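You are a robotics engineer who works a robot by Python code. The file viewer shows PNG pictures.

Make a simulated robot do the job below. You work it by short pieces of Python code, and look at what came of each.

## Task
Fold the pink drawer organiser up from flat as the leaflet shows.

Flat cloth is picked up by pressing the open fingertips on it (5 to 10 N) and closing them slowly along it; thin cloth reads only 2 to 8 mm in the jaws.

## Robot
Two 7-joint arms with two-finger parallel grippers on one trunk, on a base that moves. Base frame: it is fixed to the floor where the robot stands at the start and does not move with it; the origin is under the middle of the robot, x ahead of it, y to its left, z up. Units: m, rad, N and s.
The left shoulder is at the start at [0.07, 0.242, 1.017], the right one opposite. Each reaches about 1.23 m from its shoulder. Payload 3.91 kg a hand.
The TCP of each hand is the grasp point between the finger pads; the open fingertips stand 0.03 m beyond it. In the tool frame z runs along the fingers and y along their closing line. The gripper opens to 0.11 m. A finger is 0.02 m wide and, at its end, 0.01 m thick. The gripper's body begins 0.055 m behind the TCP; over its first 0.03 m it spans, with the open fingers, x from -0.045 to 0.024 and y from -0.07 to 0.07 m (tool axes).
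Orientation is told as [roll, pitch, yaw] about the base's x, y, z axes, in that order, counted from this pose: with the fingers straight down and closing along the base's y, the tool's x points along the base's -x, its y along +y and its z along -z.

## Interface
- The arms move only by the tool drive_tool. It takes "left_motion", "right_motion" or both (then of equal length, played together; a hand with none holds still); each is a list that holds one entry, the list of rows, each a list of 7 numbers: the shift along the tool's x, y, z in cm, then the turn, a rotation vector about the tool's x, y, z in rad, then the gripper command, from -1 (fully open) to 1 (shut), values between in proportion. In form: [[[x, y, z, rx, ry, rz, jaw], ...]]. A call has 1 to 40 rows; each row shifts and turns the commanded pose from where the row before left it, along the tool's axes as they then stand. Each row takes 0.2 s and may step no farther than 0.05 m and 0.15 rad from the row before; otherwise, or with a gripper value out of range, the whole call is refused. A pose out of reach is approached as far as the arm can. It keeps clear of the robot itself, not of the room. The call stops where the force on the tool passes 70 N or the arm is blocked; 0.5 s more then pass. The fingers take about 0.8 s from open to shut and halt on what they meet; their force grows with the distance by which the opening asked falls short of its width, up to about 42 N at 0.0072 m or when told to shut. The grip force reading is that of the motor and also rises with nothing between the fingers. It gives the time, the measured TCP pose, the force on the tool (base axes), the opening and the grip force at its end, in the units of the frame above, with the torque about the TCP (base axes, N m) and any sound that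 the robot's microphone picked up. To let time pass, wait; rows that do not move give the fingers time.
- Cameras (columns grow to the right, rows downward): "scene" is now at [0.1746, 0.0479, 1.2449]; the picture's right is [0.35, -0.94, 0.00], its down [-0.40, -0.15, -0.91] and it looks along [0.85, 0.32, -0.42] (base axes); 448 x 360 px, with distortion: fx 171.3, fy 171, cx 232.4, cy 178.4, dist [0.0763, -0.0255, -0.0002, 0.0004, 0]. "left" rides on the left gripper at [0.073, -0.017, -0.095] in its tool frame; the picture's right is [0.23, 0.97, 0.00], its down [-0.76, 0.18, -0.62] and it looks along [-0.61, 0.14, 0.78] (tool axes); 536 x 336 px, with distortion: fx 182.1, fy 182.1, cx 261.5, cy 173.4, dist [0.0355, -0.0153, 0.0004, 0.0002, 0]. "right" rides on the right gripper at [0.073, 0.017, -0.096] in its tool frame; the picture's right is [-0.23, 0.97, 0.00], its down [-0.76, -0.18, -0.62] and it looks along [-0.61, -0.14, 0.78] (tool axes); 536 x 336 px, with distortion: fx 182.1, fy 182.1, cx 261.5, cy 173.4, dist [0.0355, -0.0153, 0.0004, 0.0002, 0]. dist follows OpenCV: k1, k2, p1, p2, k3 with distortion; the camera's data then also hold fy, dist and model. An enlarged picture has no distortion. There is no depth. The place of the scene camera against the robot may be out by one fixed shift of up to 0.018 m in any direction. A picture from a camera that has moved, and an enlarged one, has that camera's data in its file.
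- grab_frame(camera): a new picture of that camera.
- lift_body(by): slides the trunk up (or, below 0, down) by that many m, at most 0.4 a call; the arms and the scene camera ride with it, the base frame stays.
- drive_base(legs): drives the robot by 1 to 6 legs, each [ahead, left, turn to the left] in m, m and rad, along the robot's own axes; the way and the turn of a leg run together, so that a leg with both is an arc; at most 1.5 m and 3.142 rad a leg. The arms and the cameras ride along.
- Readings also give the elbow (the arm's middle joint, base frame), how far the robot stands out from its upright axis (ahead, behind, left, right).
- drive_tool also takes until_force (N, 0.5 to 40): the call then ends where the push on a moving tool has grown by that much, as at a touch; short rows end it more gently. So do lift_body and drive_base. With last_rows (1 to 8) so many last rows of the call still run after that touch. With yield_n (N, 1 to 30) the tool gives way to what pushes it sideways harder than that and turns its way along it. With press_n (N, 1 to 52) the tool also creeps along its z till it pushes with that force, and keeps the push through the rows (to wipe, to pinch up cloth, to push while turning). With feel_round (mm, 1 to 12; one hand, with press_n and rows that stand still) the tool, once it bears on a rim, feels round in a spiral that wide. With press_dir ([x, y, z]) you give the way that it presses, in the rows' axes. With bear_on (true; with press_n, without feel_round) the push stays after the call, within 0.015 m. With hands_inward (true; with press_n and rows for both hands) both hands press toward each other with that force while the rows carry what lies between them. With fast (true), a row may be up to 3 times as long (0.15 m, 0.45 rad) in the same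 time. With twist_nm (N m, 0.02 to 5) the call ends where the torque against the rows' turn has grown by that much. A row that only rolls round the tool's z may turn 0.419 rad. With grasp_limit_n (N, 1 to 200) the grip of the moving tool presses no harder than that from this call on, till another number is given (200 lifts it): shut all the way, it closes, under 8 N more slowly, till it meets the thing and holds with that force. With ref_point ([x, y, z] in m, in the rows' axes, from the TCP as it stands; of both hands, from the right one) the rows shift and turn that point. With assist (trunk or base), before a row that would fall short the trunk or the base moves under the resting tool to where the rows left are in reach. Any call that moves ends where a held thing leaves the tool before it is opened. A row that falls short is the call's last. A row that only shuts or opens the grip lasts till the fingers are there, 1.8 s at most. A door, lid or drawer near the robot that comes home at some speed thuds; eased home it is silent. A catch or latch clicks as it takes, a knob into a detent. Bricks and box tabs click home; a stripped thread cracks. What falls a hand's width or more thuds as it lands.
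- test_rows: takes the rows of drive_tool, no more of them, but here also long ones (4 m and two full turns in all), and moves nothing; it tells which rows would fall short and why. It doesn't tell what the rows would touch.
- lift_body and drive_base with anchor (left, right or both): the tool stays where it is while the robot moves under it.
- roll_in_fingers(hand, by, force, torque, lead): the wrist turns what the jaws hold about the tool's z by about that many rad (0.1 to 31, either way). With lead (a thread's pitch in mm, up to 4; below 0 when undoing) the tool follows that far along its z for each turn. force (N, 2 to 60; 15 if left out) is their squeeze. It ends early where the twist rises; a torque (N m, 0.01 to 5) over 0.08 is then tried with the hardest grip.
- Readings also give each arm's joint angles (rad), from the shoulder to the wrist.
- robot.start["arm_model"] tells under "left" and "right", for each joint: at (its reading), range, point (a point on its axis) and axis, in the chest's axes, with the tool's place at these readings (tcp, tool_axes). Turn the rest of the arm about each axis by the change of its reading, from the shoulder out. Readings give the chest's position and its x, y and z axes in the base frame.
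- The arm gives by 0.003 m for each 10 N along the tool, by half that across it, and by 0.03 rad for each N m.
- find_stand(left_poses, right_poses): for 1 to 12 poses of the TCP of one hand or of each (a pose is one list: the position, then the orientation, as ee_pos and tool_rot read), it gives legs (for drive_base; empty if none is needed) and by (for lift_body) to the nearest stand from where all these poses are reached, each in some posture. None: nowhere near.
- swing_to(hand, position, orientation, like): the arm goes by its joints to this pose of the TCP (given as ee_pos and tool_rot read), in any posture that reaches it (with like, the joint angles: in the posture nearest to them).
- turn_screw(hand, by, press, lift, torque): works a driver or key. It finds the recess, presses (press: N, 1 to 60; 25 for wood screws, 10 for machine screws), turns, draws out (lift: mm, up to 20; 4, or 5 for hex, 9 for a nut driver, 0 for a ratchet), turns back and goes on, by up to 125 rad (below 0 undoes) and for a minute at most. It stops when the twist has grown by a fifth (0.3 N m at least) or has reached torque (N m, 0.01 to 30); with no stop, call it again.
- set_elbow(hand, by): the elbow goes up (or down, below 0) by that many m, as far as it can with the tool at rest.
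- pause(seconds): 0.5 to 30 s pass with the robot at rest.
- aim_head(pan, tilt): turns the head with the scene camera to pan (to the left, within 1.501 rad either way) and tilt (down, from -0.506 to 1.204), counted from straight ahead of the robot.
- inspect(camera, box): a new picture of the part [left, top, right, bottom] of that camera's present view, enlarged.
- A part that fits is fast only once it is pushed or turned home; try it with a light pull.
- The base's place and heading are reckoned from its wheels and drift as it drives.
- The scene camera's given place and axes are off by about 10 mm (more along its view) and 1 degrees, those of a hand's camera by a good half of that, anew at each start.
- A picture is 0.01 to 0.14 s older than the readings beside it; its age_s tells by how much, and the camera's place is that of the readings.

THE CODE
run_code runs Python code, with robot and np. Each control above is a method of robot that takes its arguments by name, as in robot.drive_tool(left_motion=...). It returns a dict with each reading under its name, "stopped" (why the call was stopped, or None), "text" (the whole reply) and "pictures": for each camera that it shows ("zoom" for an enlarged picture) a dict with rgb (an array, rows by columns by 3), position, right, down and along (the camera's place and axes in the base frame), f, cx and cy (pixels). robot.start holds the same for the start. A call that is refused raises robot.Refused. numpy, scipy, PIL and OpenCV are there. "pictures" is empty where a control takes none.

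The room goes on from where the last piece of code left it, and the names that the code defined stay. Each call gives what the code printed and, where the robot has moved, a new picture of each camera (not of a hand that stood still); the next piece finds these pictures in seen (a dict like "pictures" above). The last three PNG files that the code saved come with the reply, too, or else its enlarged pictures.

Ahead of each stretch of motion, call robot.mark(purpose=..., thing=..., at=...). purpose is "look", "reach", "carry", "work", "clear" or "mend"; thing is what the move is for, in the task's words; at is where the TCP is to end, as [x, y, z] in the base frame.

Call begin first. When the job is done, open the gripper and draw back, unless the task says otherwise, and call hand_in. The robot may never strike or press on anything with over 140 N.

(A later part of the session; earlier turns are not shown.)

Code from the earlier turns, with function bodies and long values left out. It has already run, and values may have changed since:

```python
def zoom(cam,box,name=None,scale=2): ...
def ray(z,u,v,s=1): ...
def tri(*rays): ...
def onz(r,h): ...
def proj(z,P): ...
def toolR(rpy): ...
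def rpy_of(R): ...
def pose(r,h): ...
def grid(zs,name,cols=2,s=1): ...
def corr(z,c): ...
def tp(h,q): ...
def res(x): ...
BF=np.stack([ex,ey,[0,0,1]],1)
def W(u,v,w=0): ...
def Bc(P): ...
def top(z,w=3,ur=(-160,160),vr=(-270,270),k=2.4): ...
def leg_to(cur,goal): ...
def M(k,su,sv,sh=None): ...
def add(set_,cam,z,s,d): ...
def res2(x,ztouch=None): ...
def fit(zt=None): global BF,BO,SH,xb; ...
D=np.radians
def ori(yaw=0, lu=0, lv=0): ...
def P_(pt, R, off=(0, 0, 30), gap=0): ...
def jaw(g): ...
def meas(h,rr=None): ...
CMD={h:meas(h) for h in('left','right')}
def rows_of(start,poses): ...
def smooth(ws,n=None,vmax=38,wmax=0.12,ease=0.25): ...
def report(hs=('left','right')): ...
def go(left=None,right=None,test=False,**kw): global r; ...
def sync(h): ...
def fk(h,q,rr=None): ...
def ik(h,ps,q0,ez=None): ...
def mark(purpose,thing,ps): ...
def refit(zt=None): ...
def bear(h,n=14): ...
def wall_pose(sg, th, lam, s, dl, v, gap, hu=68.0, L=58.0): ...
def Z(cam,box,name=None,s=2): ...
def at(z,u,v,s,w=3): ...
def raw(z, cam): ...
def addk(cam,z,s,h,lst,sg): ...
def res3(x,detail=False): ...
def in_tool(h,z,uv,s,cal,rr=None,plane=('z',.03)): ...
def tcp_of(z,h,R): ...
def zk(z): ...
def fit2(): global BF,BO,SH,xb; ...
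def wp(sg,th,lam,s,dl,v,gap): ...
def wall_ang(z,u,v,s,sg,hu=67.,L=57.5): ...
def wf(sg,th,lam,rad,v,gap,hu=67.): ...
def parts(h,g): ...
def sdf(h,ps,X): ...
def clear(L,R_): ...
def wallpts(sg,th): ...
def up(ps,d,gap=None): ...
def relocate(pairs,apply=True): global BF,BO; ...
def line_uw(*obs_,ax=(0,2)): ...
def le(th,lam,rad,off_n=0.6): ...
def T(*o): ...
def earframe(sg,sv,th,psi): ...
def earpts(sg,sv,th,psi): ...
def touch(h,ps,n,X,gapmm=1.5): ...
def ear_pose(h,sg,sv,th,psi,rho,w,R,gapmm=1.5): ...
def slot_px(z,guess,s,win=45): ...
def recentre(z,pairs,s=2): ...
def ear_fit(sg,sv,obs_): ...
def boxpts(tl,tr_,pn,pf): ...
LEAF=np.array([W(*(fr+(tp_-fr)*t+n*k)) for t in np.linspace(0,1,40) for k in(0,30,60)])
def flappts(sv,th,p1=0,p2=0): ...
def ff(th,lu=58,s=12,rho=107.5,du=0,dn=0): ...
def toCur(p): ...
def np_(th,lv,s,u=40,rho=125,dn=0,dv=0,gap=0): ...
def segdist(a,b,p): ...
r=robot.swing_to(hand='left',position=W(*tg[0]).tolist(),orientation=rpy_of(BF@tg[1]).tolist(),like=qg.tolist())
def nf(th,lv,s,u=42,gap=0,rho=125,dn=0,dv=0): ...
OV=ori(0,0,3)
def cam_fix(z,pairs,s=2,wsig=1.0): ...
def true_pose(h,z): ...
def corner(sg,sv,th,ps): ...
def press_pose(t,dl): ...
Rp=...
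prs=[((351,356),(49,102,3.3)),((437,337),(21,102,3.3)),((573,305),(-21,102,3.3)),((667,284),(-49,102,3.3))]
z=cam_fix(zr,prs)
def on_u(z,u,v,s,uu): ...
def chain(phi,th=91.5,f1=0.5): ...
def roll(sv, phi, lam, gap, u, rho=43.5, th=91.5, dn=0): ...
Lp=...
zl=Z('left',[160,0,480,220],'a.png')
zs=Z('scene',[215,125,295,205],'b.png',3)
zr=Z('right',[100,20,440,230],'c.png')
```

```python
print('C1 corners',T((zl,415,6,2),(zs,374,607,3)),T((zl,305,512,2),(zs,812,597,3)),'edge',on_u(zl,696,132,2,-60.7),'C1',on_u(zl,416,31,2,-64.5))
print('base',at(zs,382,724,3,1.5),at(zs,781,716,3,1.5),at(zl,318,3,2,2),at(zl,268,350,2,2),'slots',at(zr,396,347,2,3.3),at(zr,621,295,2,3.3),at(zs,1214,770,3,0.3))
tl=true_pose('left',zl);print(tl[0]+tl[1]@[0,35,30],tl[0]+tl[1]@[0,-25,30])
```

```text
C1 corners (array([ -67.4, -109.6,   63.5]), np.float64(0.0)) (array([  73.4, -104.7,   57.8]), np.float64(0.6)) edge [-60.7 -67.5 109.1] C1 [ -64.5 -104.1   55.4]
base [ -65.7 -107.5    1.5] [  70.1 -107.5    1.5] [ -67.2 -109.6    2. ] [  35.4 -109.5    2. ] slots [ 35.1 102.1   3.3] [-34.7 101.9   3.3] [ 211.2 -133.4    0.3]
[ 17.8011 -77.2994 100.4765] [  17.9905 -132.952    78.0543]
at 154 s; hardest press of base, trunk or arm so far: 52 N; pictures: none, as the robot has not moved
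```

```python
def rollg(sv,phi,lam,u,extra=0,rho=43.5,dn=0):
    C2,e,n=chain(phi);q=C2+(rho-10)*e+(1.5+dn)*n
    return roll(sv,phi,lam,min(50,(q[0]+1.5+extra)/np.cos(D(lam))),u,rho,dn=dn)
Lp=[roll(-1,ph,lam,50,18) for ph,lam in((48,22),(57,21),(67,20),(77,19),(87,18))]+[rollg(-1,ph,lam,18,ex_) for ph,lam,ex_ in((97,17,3),(107,15,1.5),(116,13,1),(125,11,.5),(133,9,.5),(140,7,.5),(146,6,.5),(151,5,.5))]
print(np.array([np.r_[(a[0]+a[1]@[0,a[2]/2,30])[1:],(a[0]+a[1]@[0,-a[2]/2,30])[1:],a[2]].round(1) for a in Lp]).T,[clear(a,meas('right')) for a in Lp])
go(left=Lp+[Lp[-1]]*2)
zl=Z('left',[160,0,480,220],'a.png');zs=Z('scene',[215,125,295,205],'b.png',3);zr=Z('right',[100,20,440,230],'c.png')
```

```text
[[ -82.4  -77.7  -73.5  -70.6  -68.9  -68.6  -69.6  -71.1  -73.3  -75.9  -78.6  -81.2  -83.6]
 [  92.7   87.4   80.7   73.4   65.8   58.    55.9   50.6   45.5   41.4   38.1   35.5   33.6]
 [-128.8 -124.4 -120.5 -117.9 -116.5 -112.6 -111.5 -111.  -110.5 -110.5 -110.5 -110.5 -110.5]
 [  74.    69.5   63.6   57.1   50.3   44.5   44.7   41.3   38.3   35.9   34.1   32.4   31.3]
 [  50.    50.    50.    50.    50.    46.    43.4   41.    37.9   35.    32.1   29.4   27. ]] [86, 80, 76, 74, 71, 69, 65, 63, 60, 58, 56, 56, 56]
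t 157.1 stopped None {'left_mean force': [-0.44, -2.37, 6.14], 'right_mean force': [-0.69, 1.01, 15.54], "left joints allow a turn about the tool's z of": [2.967, -3.316], 'hardest press of base, trunk or arm so far': '52 N', 'stops so far': 2}
left tip [ 17.7 -96.1  33.1] err [-0.2  1.   0.6] [-0.1  0.2 -0.2] gap 27.5 2.6 F [ 0.2 -3.1  5.2] T [-0.08 -0.02  0.01] q [ 1.46  0.38 -1.81  1.89  1.28 -1.34  0.01] elb [-466. -166.  380.]
right tip [ -2.9 105.9  58.1] err [-2.9  1.   6.1] [ 0.2 -0.  -0.2] gap 52.6 0.0 F [-1.1  1.4 16.1] T [ 0.04 -0.01  0.01] q [ 1.34  0.46 -1.51  1.44 -1.74  1.52 -2.17] elb [ 389. -201.  327.]
at 157 s; hardest press of base, trunk or arm so far: 52 N; pictures: scene, left, a.png, b.png, c.png
```

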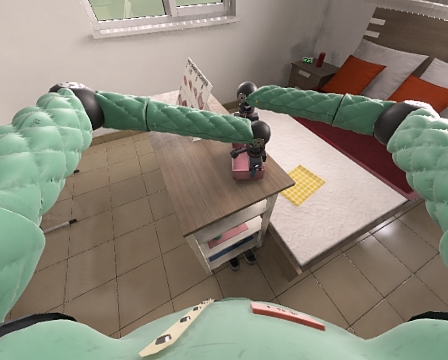

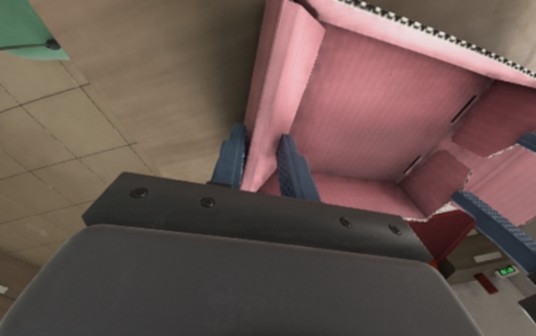

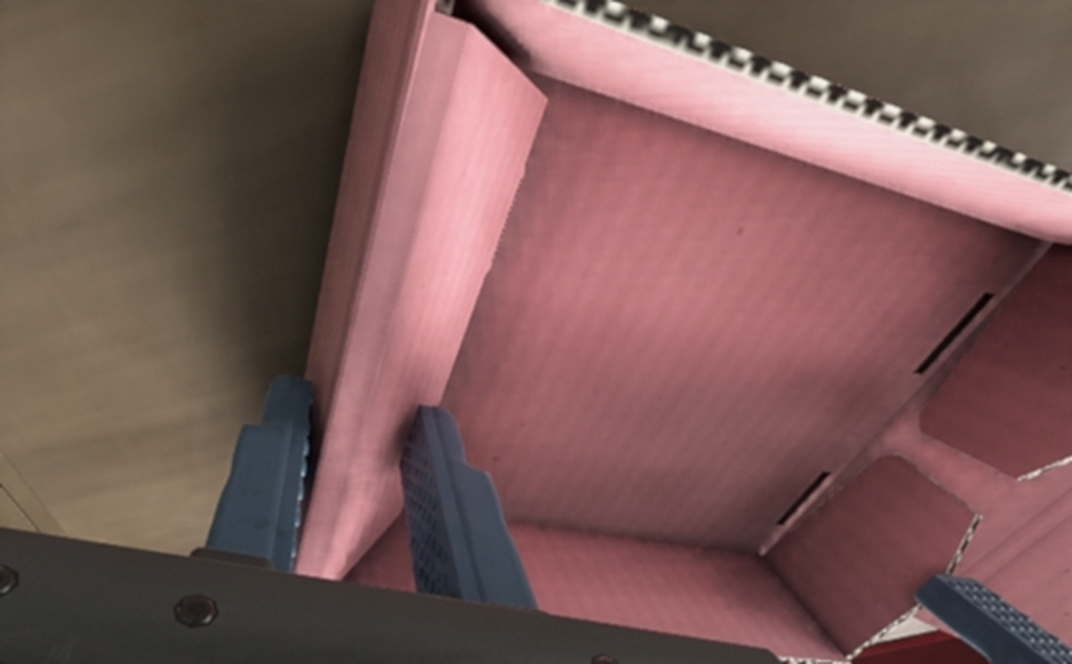

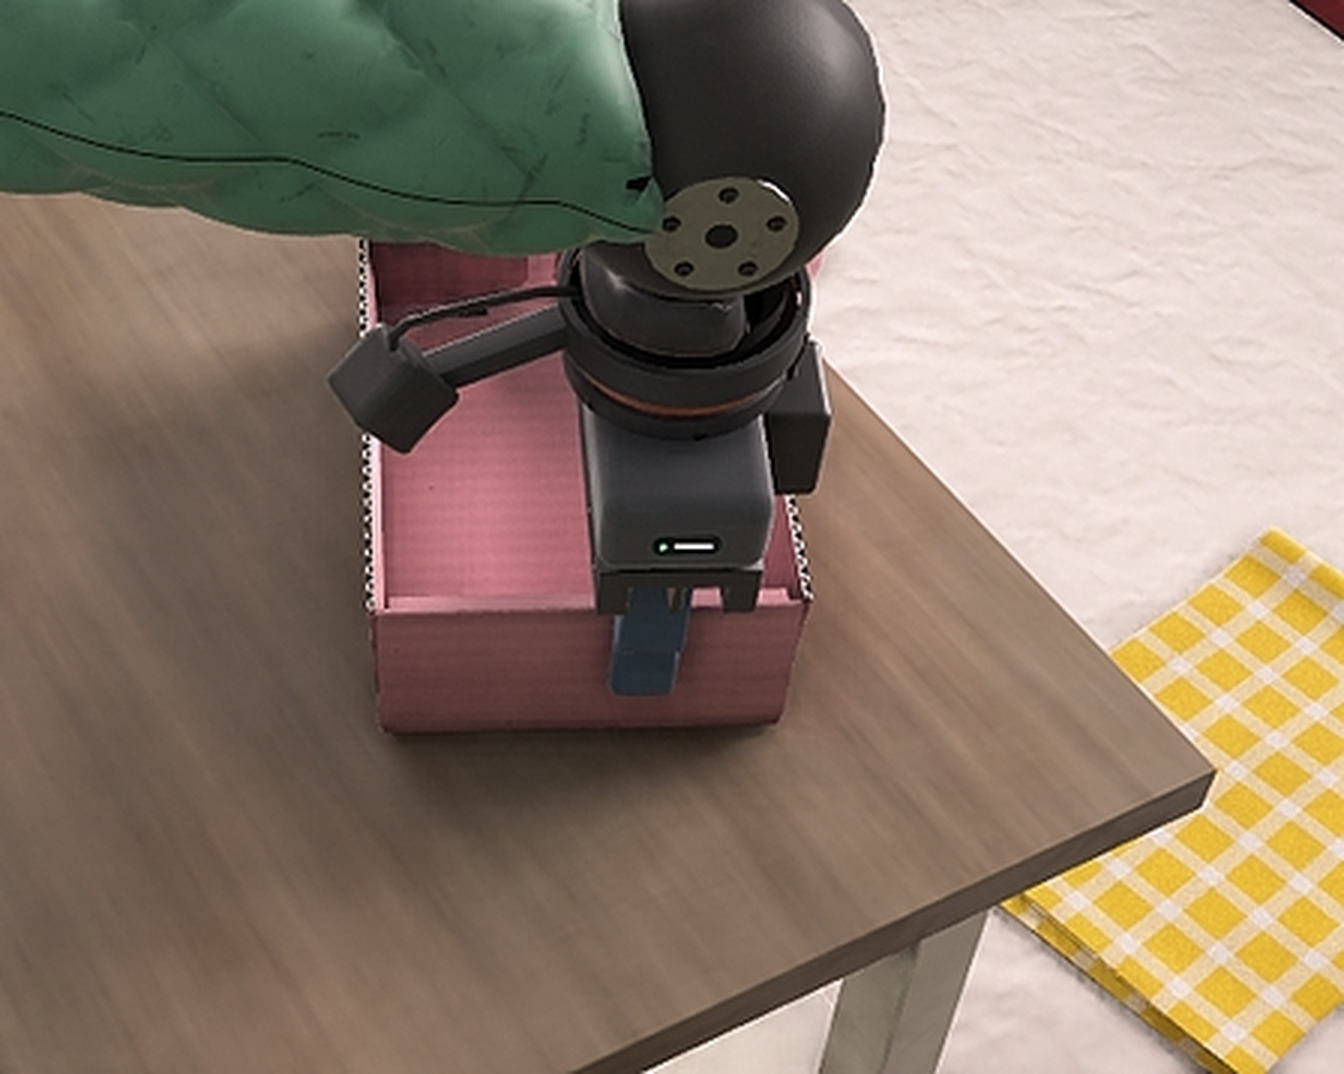

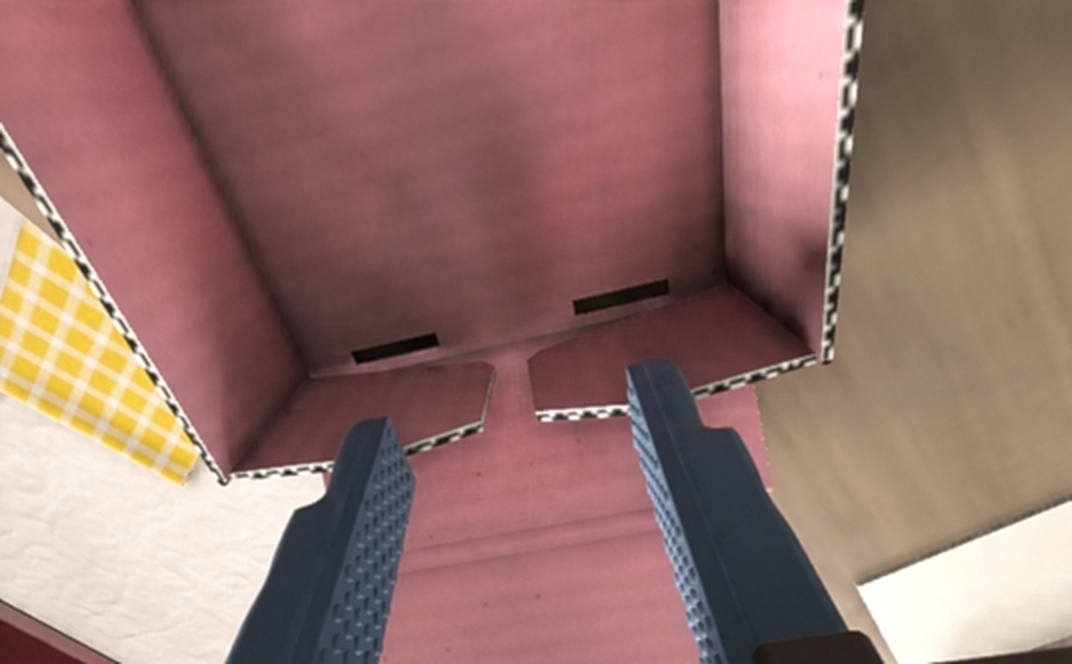

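```python
def fin(sv,gap,w,lam,u,xo=-1.5,cmd=None):
    R=ori(-90,0,sv*lam);p=P_((u,sv*(108.5-xo),w),R,(0,sv*gap/2,30),gap);return (p[0],p[1],gap if cmd is None else cmd)
Lp=[fin(-1,23.5,30,4,18),fin(-1,20,29,3,18),fin(-1,16.5,28,2,18),fin(-1,13,27.5,1,18),fin(-1,9.6,27,0,18),fin(-1,9,26.5,0,18,cmd=6.2)]
print(np.array([np.r_[(a[0]+a[1]@[0,a[2]/2,30])[1:],(a[0]+a[1]@[0,-a[2]/2,30])[1:],a[2]].round(1) for a in Lp]).T)
go(left=Lp+[Lp[-1]]*3)
zl=Z('left',[160,0,480,220],'a.png');zs=Z('scene',[220,150,280,195],'b.png',3)
```

```text
[[ -86.6  -90.   -93.5  -97.  -100.4 -102.4]
 [  31.6   30.    28.6   27.7   27.    26.5]
 [-110.  -110.  -110.  -110.  -110.  -108.6]
 [  30.    29.    28.    27.5   27.    26.5]
 [  23.5   20.    16.5   13.     9.6    6.2]]
t 159.0 stopped None {'left_mean force': [0.28, 11.01, 13.35], 'right_mean force': [0.41, 0.16, 15.5], "left joints allow a turn about the tool's z of": [2.967, -3.142], 'hardest press of base, trunk or arm so far': '52 N', 'stops so far': 2}
left tip [  18.6 -101.2   33.1] err [0.6 3.3 6.6] [1.9 0.  0.1] gap 18.2 34.7 F [-1.7 10.7 13.6] T [ 0.97  0.01 -0.1 ] q [ 1.45  0.38 -1.79  1.87  1.34 -1.35 -0.02] elb [-464. -169.  373.]
right tip [ -2.7 105.9  58. ] err [-2.7  1.   6. ] [ 0.2 -0.  -0.2] gap 52.6 0.0 F [ 0.1  1.2 14.9] T [ 0.   -0.02  0.  ] q [ 1.34  0.46 -1.51  1.44 -1.74  1.52 -2.16] elb [ 389. -201.  327.]
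at 159 s; hardest press of base, trunk or arm so far: 52 N; pictures: scene, left, a.png, b.png
```

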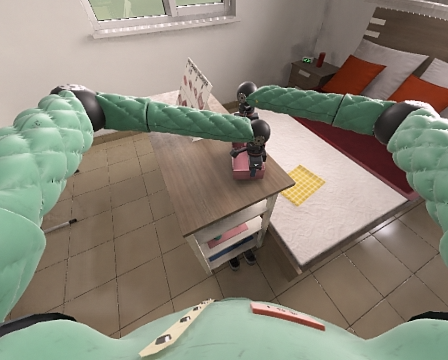

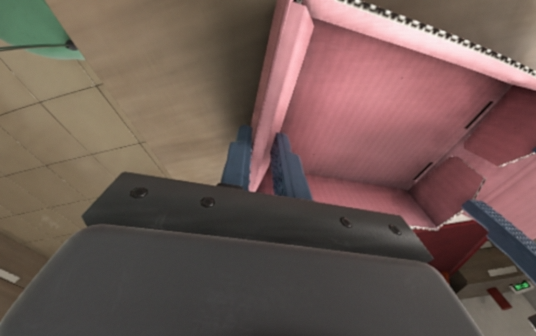

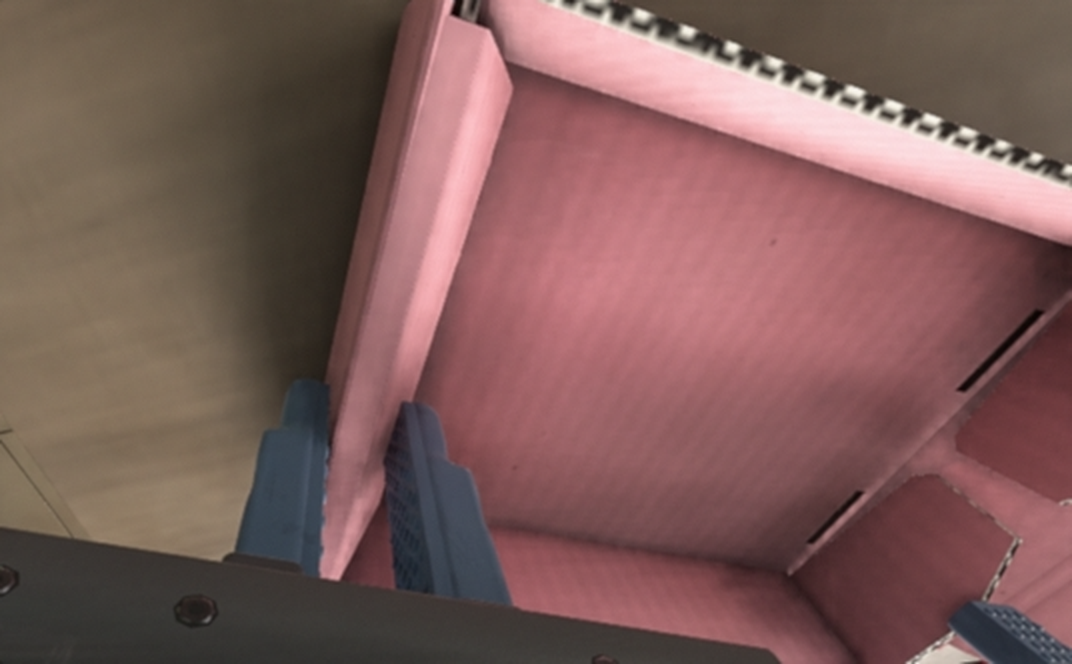

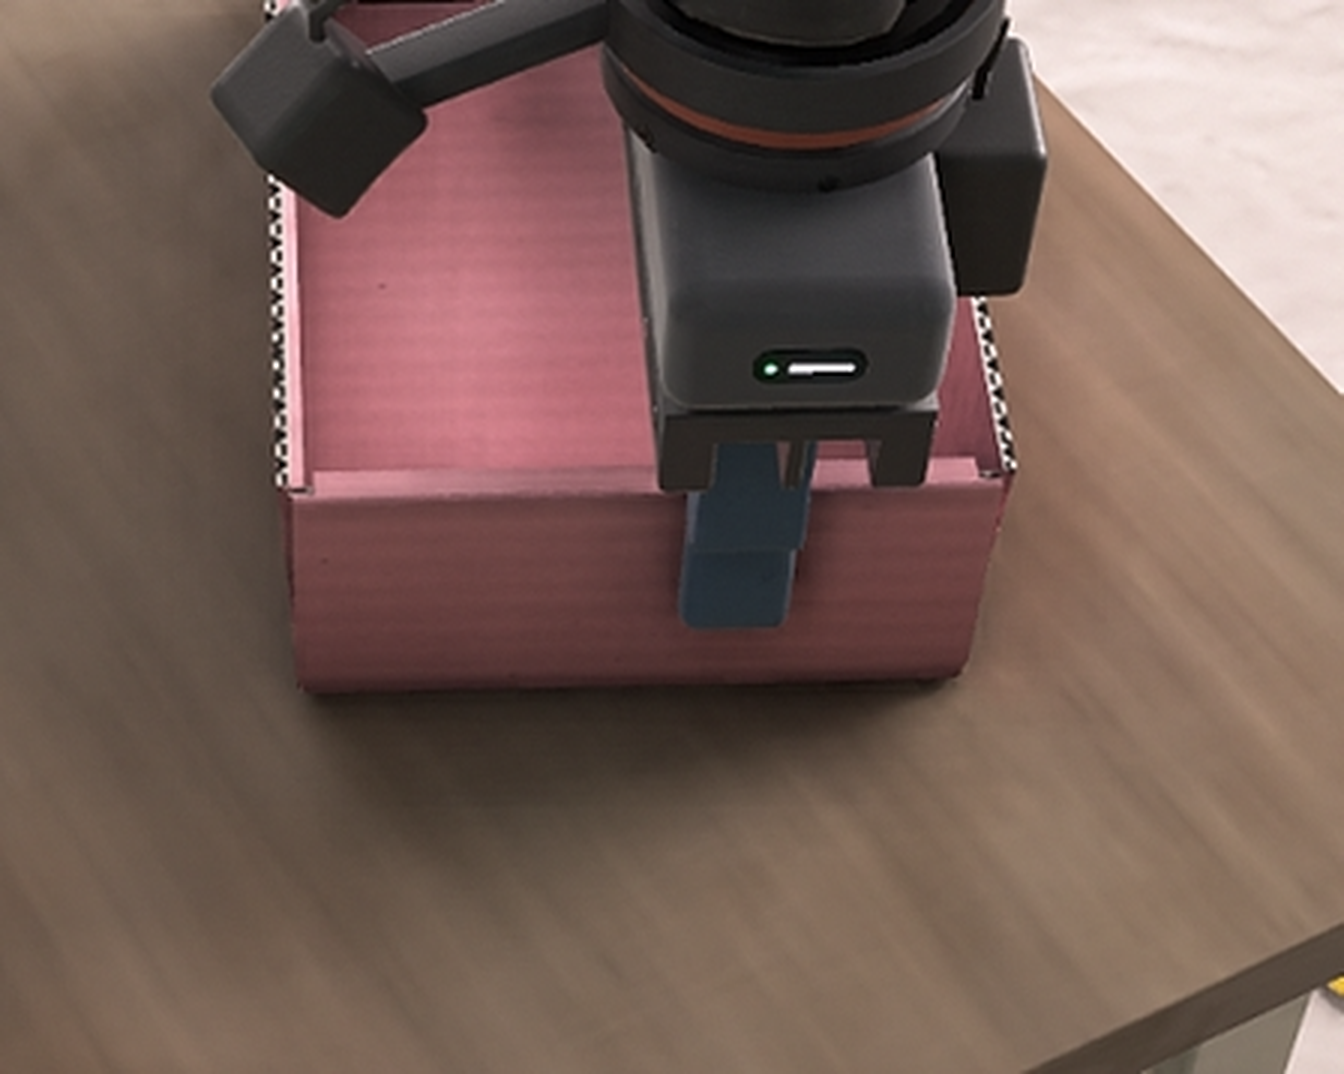

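```python
Lp=[fin(-1,17,30,0.5,18,cmd=22),fin(-1,22,32,0.5,18),fin(-1,22,32,0,18),fin(-1,25.5,29,0,18),fin(-1,28.7,21,-1,18),fin(-1,32,13,-1,18),fin(-1,32,9,-1,18),fin(-1,32,8.5,-1,18)]
mark("mend","take the near inner wall lower down",Lp[-1]);go(left=Lp+[Lp[-1]]*2)
zl=Z('left',[180,20,420,200],'a.png');print(true_pose('left',zl)[0])
```

```text
t 161.1 stopped None {'left_mean force': [0.55, 0.8, 1.97], 'right_mean force': [-0.65, 1.02, 15.16], "left joints allow a turn about the tool's z of": [2.793, -3.142], 'hardest press of base, trunk or arm so far': '52 N', 'stops so far': 2}
left tip [ 17.6 -93.8   8.5] err [-0.4  0.1  0.3] [0.3 0.1 0.1] gap 32.2 0.5 F [1.  1.1 0.6] T [ 0.05 -0.05  0.01] q [ 1.42  0.37 -1.79  1.82  1.36 -1.34 -0.06] elb [-464. -167.  357.]
right tip [ -2.7 106.   58.1] err [-2.7  1.1  6.1] [ 0.2 -0.  -0.2] gap 52.6 0.1 F [-0.8  1.2 15.4] T [-0.   -0.04 -0.01] q [ 1.34  0.46 -1.51  1.44 -1.74  1.52 -2.16] elb [ 389. -201.  327.]
[ 17.591  -95.0031  39.5411]
at 161 s; hardest press of base, trunk or arm so far: 52 N; pictures: scene, left, a.png
```

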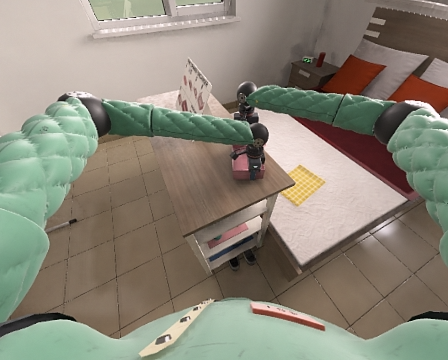

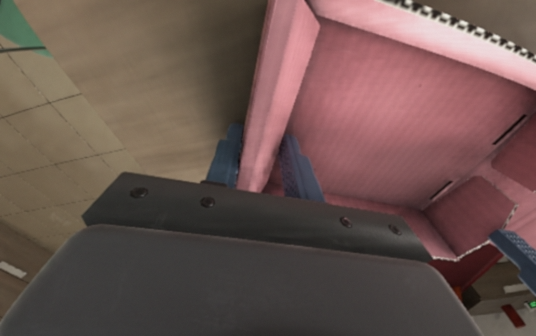

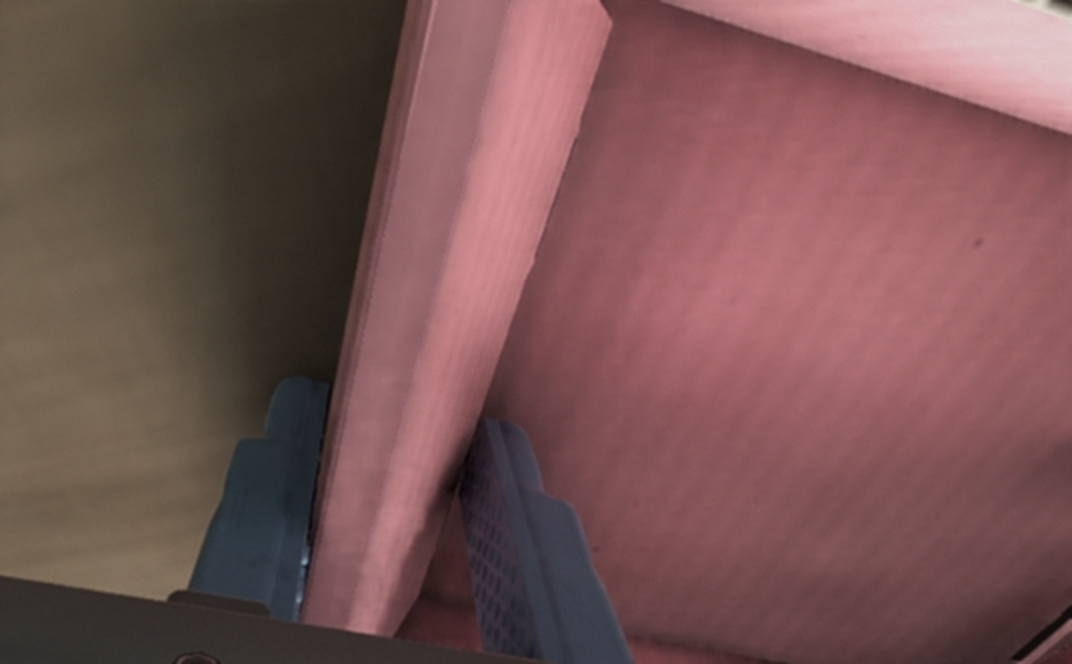

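```python
Lp=[fin(-1,g,8.5,lam,18) for g,lam in((28.5,-.5),(25,0),(21.5,.5),(18,1),(14.5,1),(11,1))]+[fin(-1,9,8.5,0.5,18,cmd=6)]
mark("work","press the near inner wall out against the ears",Lp[-1]);go(left=Lp+[Lp[-1]]*3)
print(r['text'][-400:])
zl=Z('left',[180,0,420,200],'a.png');zs=Z('scene',[220,150,280,195],'b.png',3)
```

```text
t 163.2 stopped None {'left_mean force': [-0.1, 3.72, 0.32], 'right_mean force': [-0.33, 0.02, 15.22], "left joints allow a turn about the tool's z of": [2.967, -3.142], 'hardest press of base, trunk or arm so far': '52 N', 'stops so far': 2}
left tip [  17.9 -103.3    7.3] err [-0.   2.4 -1.3] [-0.3  0.1  0.1] gap 8.7 21.0 F [-1.1  3.1 -0.4] T [-0.25 -0.2  -0.03] q [ 1.42  0.37 -1.81  1.85  1.34 -1.34 -0.03] elb [-467. -167.  362.]
right tip [ -2.6 105.9  57.9] err [-2.6  1.   5.9] [ 0.2 -0.  -0.2] gap 52.6 0.0 F [-0.3  0.2 15.8] T [ 0.03  0.   -0.02] q [ 1.34  0.46 -1.51  1.45 -1.74  1.52 -2.16] elb [ 390. -205.  331.]
 about the tool's z of: [2.967, -3.142]
trunk travel left (down, up): [-0.638, 0.302]
robot x, y, heading: [0.649, -0.2811, 1.392]
stands out: [0.932, 0.27, 0.484, 0.534]
chest position: [0.6503, -0.2696, 1.1926]
chest axes: [[0.1779, 0.984, -0.0101], [-0.984, 0.1779, 0.0005], [0.0023, 0.0099, 0.9999]]
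head pan, tilt: [-0.002, 0.901]
hardest press of base, trunk or arm so far: 52 N
stops so far: 2
at 163 s; hardest press of base, trunk or arm so far: 52 N; pictures: scene, left, a.png, b.png
```

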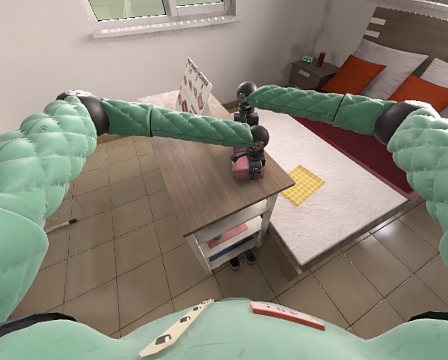

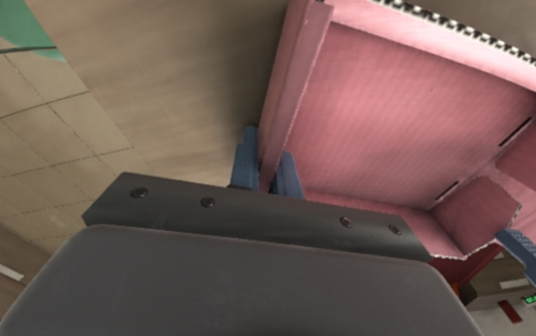

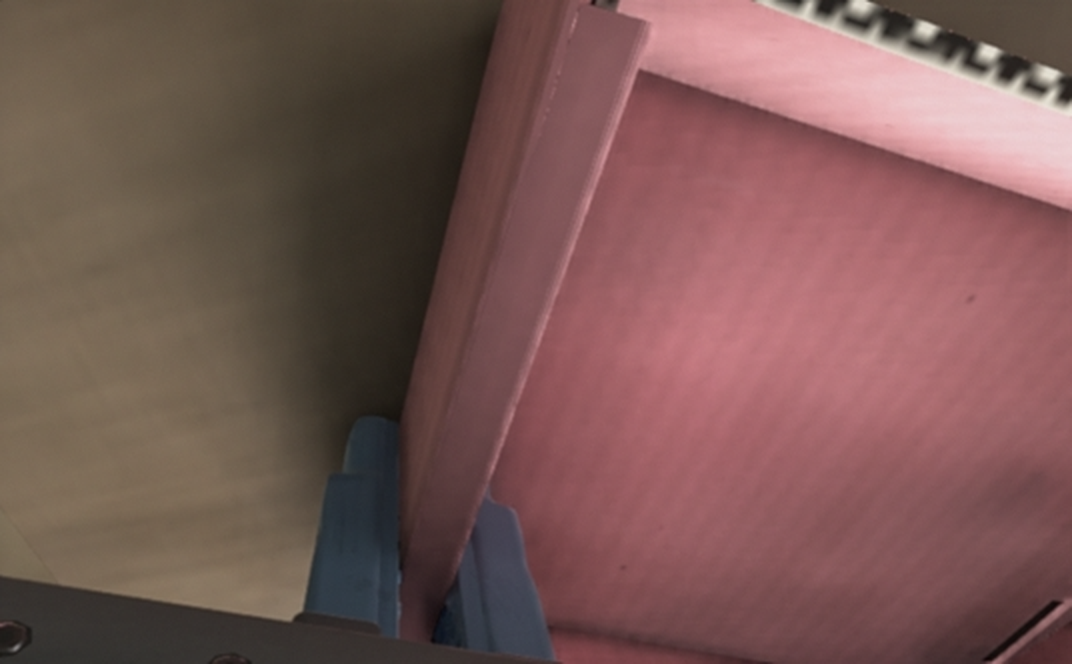

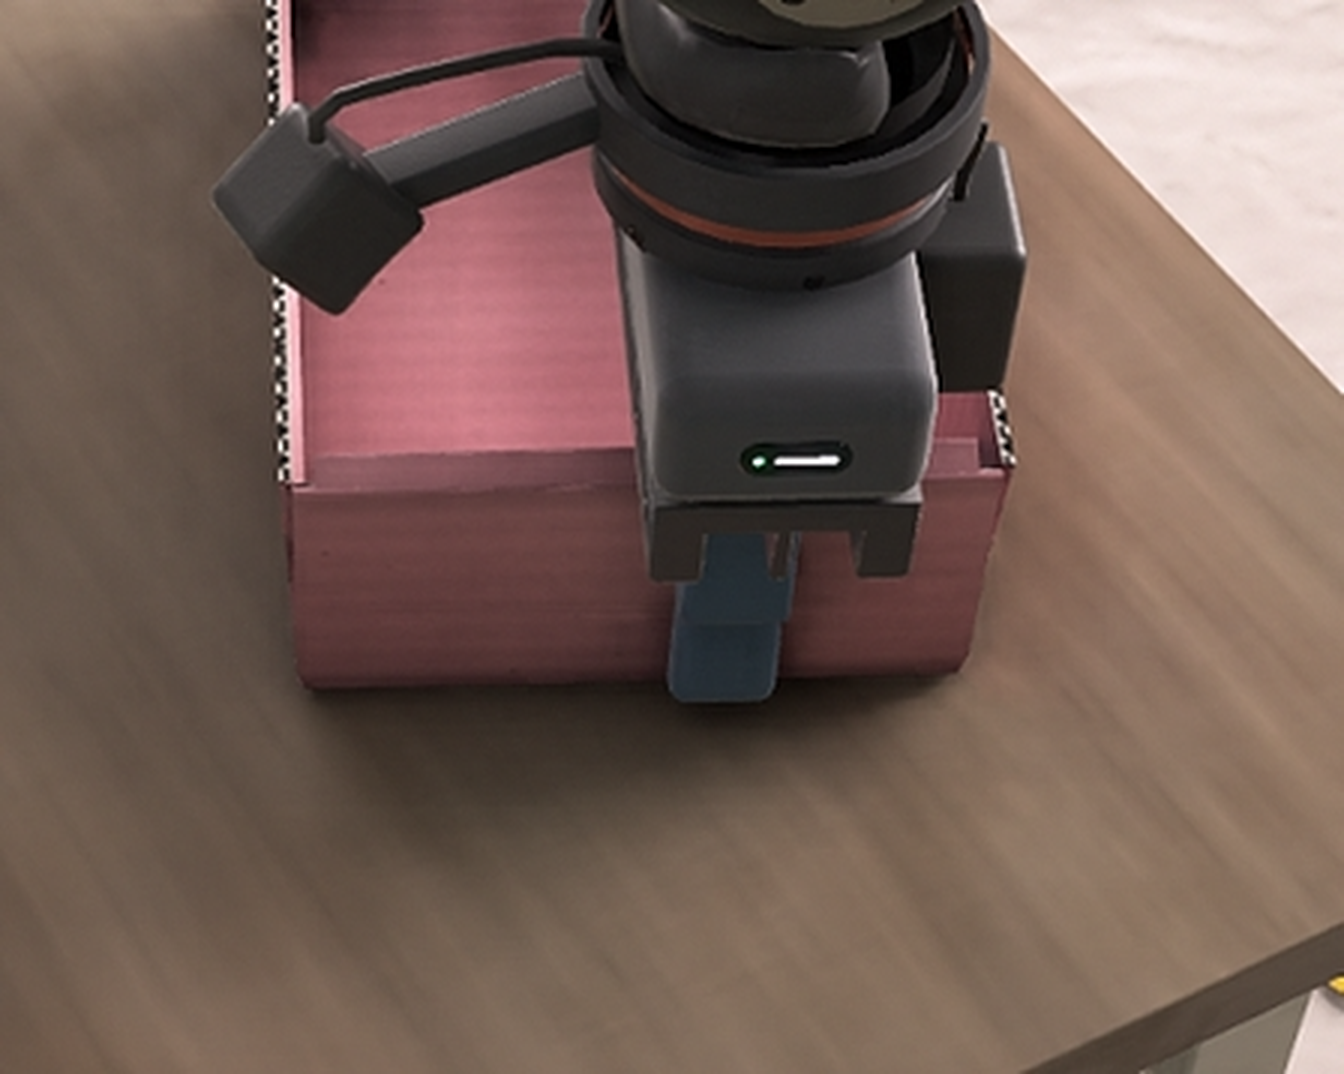

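```python
c=up(CMD['left'],(0,1,0))
mark("work","press the near inner wall down into its slots",up(c,(0,0,-4)))
go(left=[c,c]+[up(c,(0,0,-d)) for d in np.arange(2,17,2)],grasp_limit_n=10,until_force=30)
zl=Z('left',[180,0,420,200],'a.png');zs=Z('scene',[220,150,280,195],'b.png',3)
```

```text
t 166.0 stopped stopped in row 10 (left hand): the force on the tool changed by as much as was asked; the commanded pose now lies on the row's line, as far along as the tool got {"left joints allow a turn about the tool's z of": [2.967, -3.142], 'heard': 'click, click', 'hardest press of base, trunk or arm so far': '52 N', 'stops so far': 2, 'stopped in row 10 (left hand)': "the force on the tool changed by as much as was asked; the commanded pose now lies on the row's line, as far along as the tool got"}
left tip [  18.2 -104.2    4.2] err [ 0.2  0.4 11.6] [-0.3 -0.1  0.3] gap 9.3 21.5 F [ 1.   1.  -0.4] T [-0.12 -0.04 -0.02] q [ 1.42  0.37 -1.8   1.85  1.33 -1.34 -0.03] elb [-465. -168.  356.]
right tip [ -1.1 105.7  59.6] err [-1.1  0.8  7.6] [ 0.2 -0.  -0.2] gap 53.2 0.0 F [-1.2 -0.6  1.3] T [ 0.05 -0.    0.02] q [ 1.34  0.46 -1.51  1.45 -1.74  1.52 -2.16] elb [ 388. -205.  331.]
at 166 s; hardest press of base, trunk or arm so far: 52 N; pictures: scene, left, a.png, b.png
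```

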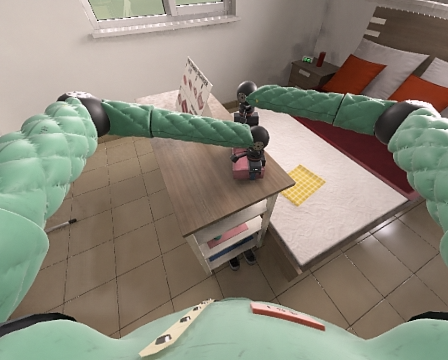

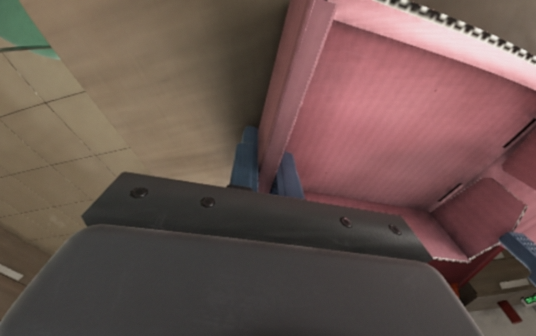

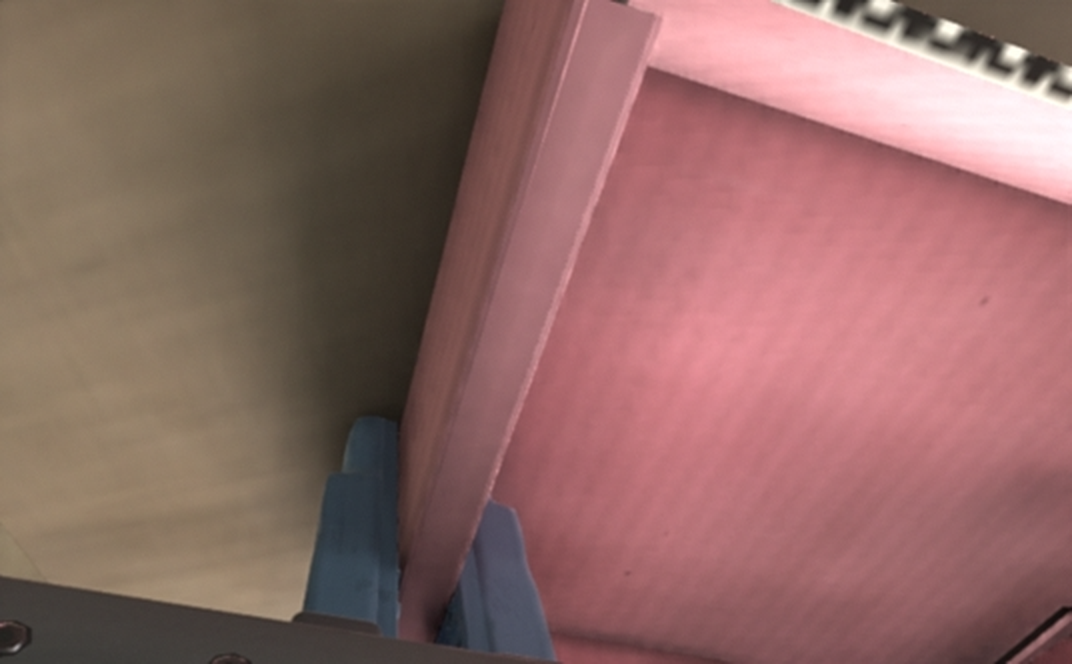

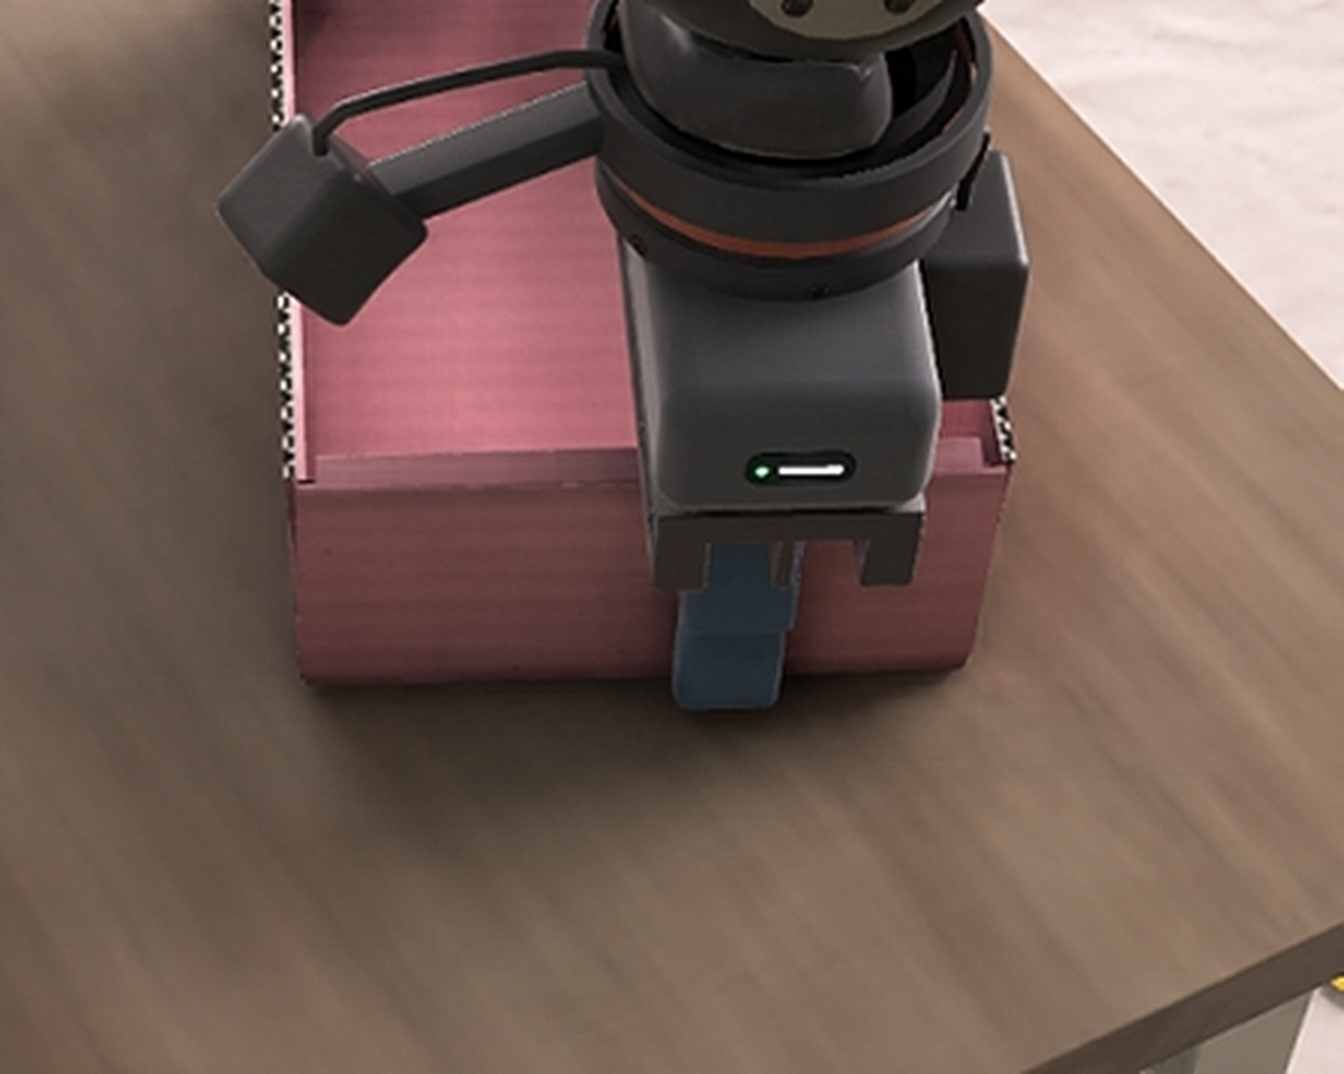

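```python
sync('left');sync('right')
zr=Z('right',[100,20,440,260],'c.png');zl=Z('left',[430,40,536,280],'a.png');zs=Z('scene',[220,105,280,160],'b.png',3)
```

```text
at 166 s; hardest press of base, trunk or arm so far: 52 N; pictures: c.png, a.png, b.png
```

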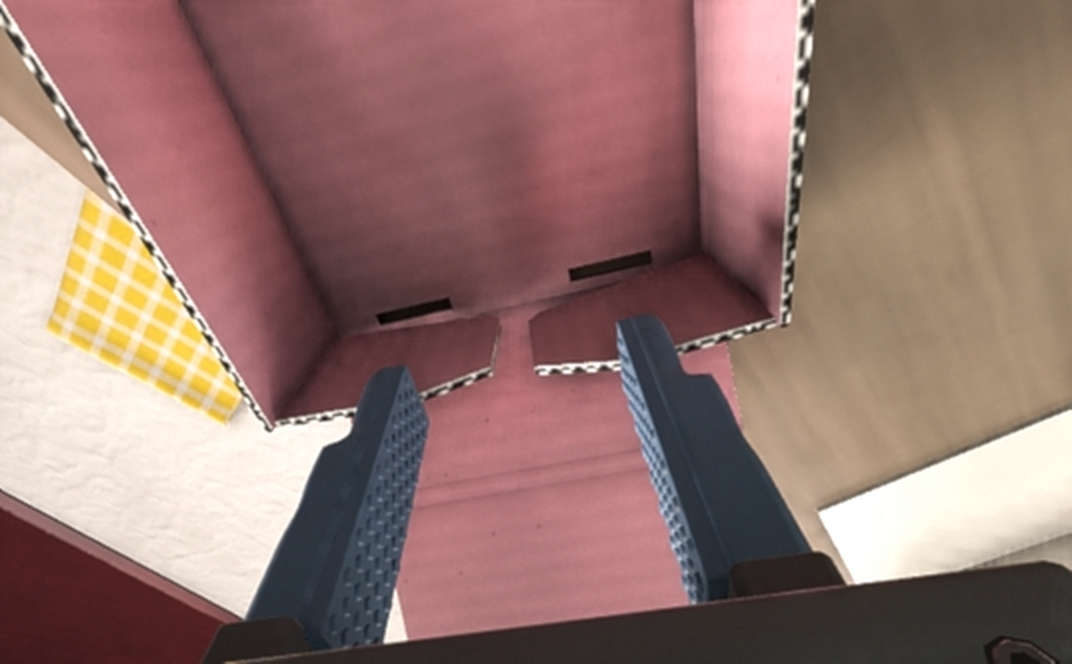

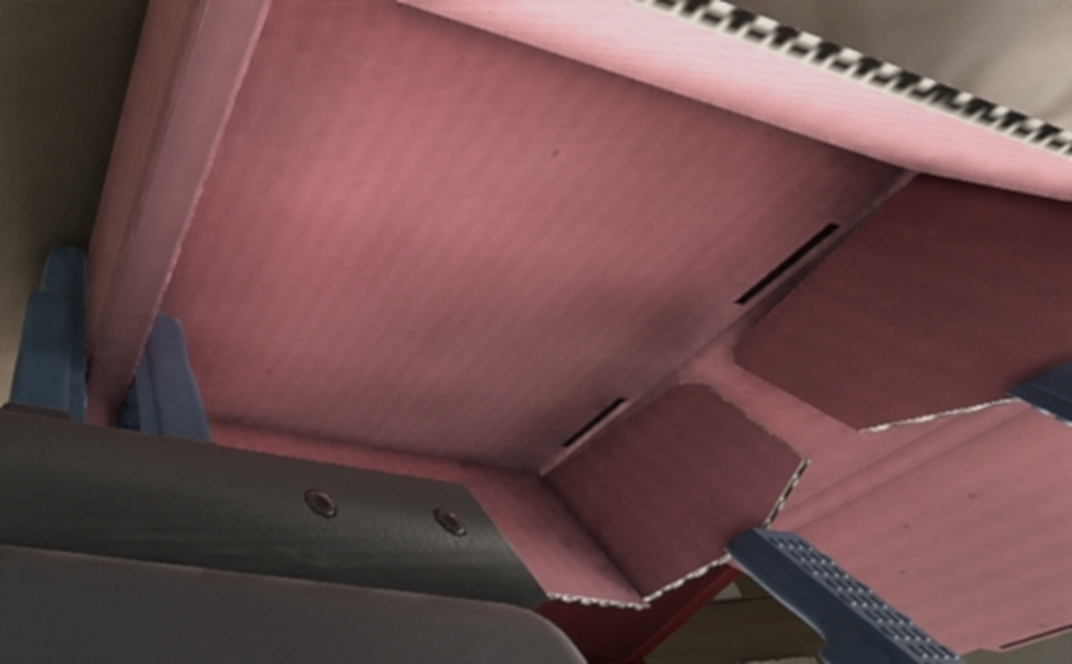

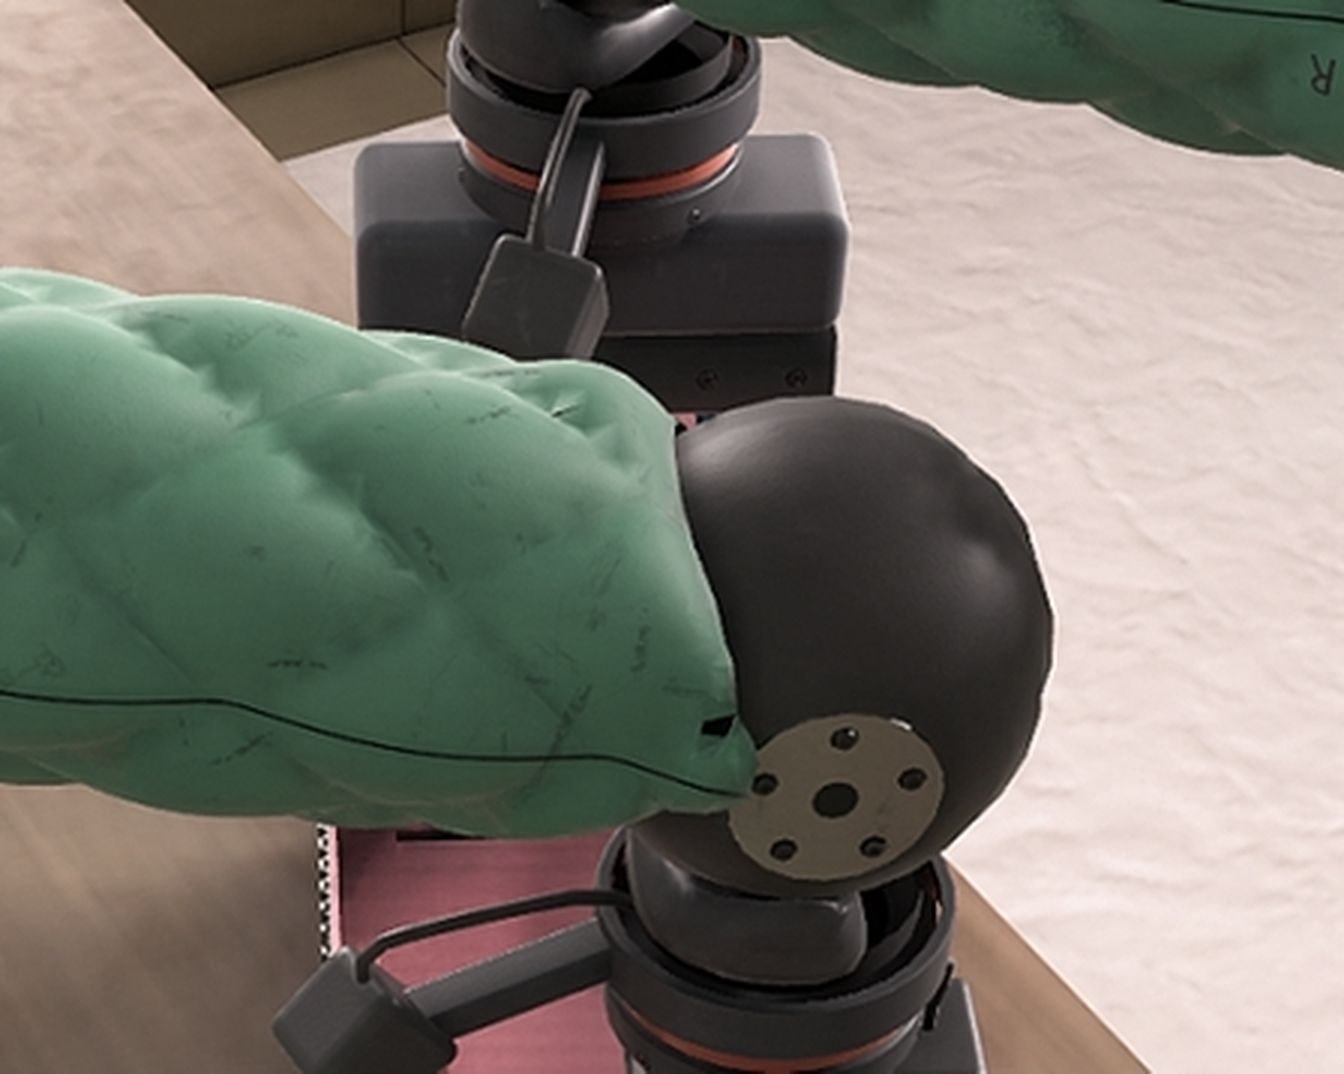

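```python
prs=[((377,320),(49,102,3.3)),((451,303),(21,102,3.3)),((569,275),(-21,102,3.3)),((652,256),(-49,102,3.3))]
pa=at(zr,176,0,2,3.3);pb=at(zr,694,0,2,3.3);print(pa,pb);mid=(pa+pb)/2
relocate([(at(zr,*uv,2,3.3),m) for uv,m in prs]+[(mid,(0,mid[1]))])
def flap_ang(z,u,v,s,rad,uu):
    best=min(np.arange(20,110,.2),key=lambda t:np.linalg.norm(np.cross(W(uu,108.5+rad*np.cos(D(t))-1.5*np.sin(D(t)),2+rad*np.sin(D(t))+1.5*np.cos(D(t)))-ray(z,u,v,s)[0],ray(z,u,v,s)[1])));return round(float(best),1)
print(flap_ang(zl,1003,650,2,125,47),flap_ang(zr,744,425,2,58.5,-68))
def fr_(th,lv,s,u=12,gap=0,rho=121,dv=0,dw=0):
    t=D(th);e=np.array([0,np.cos(t),np.sin(t)]);base=np.array([u,108.5+dv,2+dw])+1.5*np.array([0,np.sin(t),-np.cos(t)]);R=ori(-90,0,lv)
    return P_(base+rho*e,R,(0,-10-gap/2,30-s),gap) if th+lv<=90 else P_(base+(rho-s)*e,R,(0,-10-gap/2,30),gap)
TH=46
Rp=smooth([CMD['right'],up(CMD['right'],(0,0,14)),P_((6,135,112),ori(-42,0,5),gap=35),P_((12,200,116),ori(-82,0,11),gap=20),fr_(TH,13,13,gap=18,dv=9,dw=16),fr_(TH,13,13,gap=18,dv=6)],n=20,ease=.12)
X=np.vstack([flappts(1,TH),boxpts(87,87,90,82)]);print([round(sdf('right',a,X).min()) for a in Rp],[round(sdf('right',a,Bc(LEAF)).min()) for a in Rp],min(clear(meas('left'),a) for a in Rp))
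print(max(np.linalg.norm(x_[3:6]) for x_ in rows_of(CMD['right'],Rp)))
q=np.array(r['right_joint angles'])
for a in Rp[::4]+[Rp[-1],fr_(70,17,13,gap=45),fr_(88,20,13,gap=50),roll(1,60,19,50,12),fin(1,9,8,0,12)]:
    q,e=ik('right',a,q,350);print(q.round(2),round(e,4))
go(right=Rp,test=True)
```

```text
[68.4  9.1  3.3] [-62.8  40.6   3.3]
shift [2.9 2.2] turn deg 0.44 res [[-0.2, -0.5], [-0.1, -0.6], [0.2, -0.5], [0.1, -0.6], [-0.1, 2.2]]
34.4 34.2
[9, 20, 29, 37, 43, 48, 46, 42, 38, 34, 30, 25, 21, 20, 21, 23, 25, 7, 5, 5] [127, 124, 121, 120, 121, 122, 121, 117, 113, 110, 105, 91, 78, 66, 58, 55, 57, 73, 82, 85] 67
0.09438372926579174
[ 1.39  0.45 -1.59  1.43 -1.68  1.48 -2.16] 0.0
[ 1.39  0.45 -1.52  1.41 -1.68  1.56 -1.87] 0.0
[ 1.39  0.42 -1.48  1.34 -1.68  1.6  -1.54] 0.0
[ 1.39  0.37 -1.46  1.2  -1.66  1.65 -1.26] 0.0
[ 1.39  0.28 -1.43  0.98 -1.64  1.7  -1.01] 0.0
[ 1.4   0.23 -1.55  0.86 -1.56  1.64 -0.96] 0.0
[ 1.4   0.28 -1.51  0.98 -1.54  1.72 -0.88] 0.0
[ 1.39  0.32 -1.52  1.07 -1.49  1.75 -0.83] 0.0
[ 1.39  0.4  -1.58  1.25 -1.46  1.67 -0.73] 0.0
[ 1.4   0.46 -1.72  1.43 -1.7   1.33 -0.6 ] 0.0
every row is in reach
at 166 s; hardest press of base, trunk or arm so far: 52 N; pictures: scene
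```

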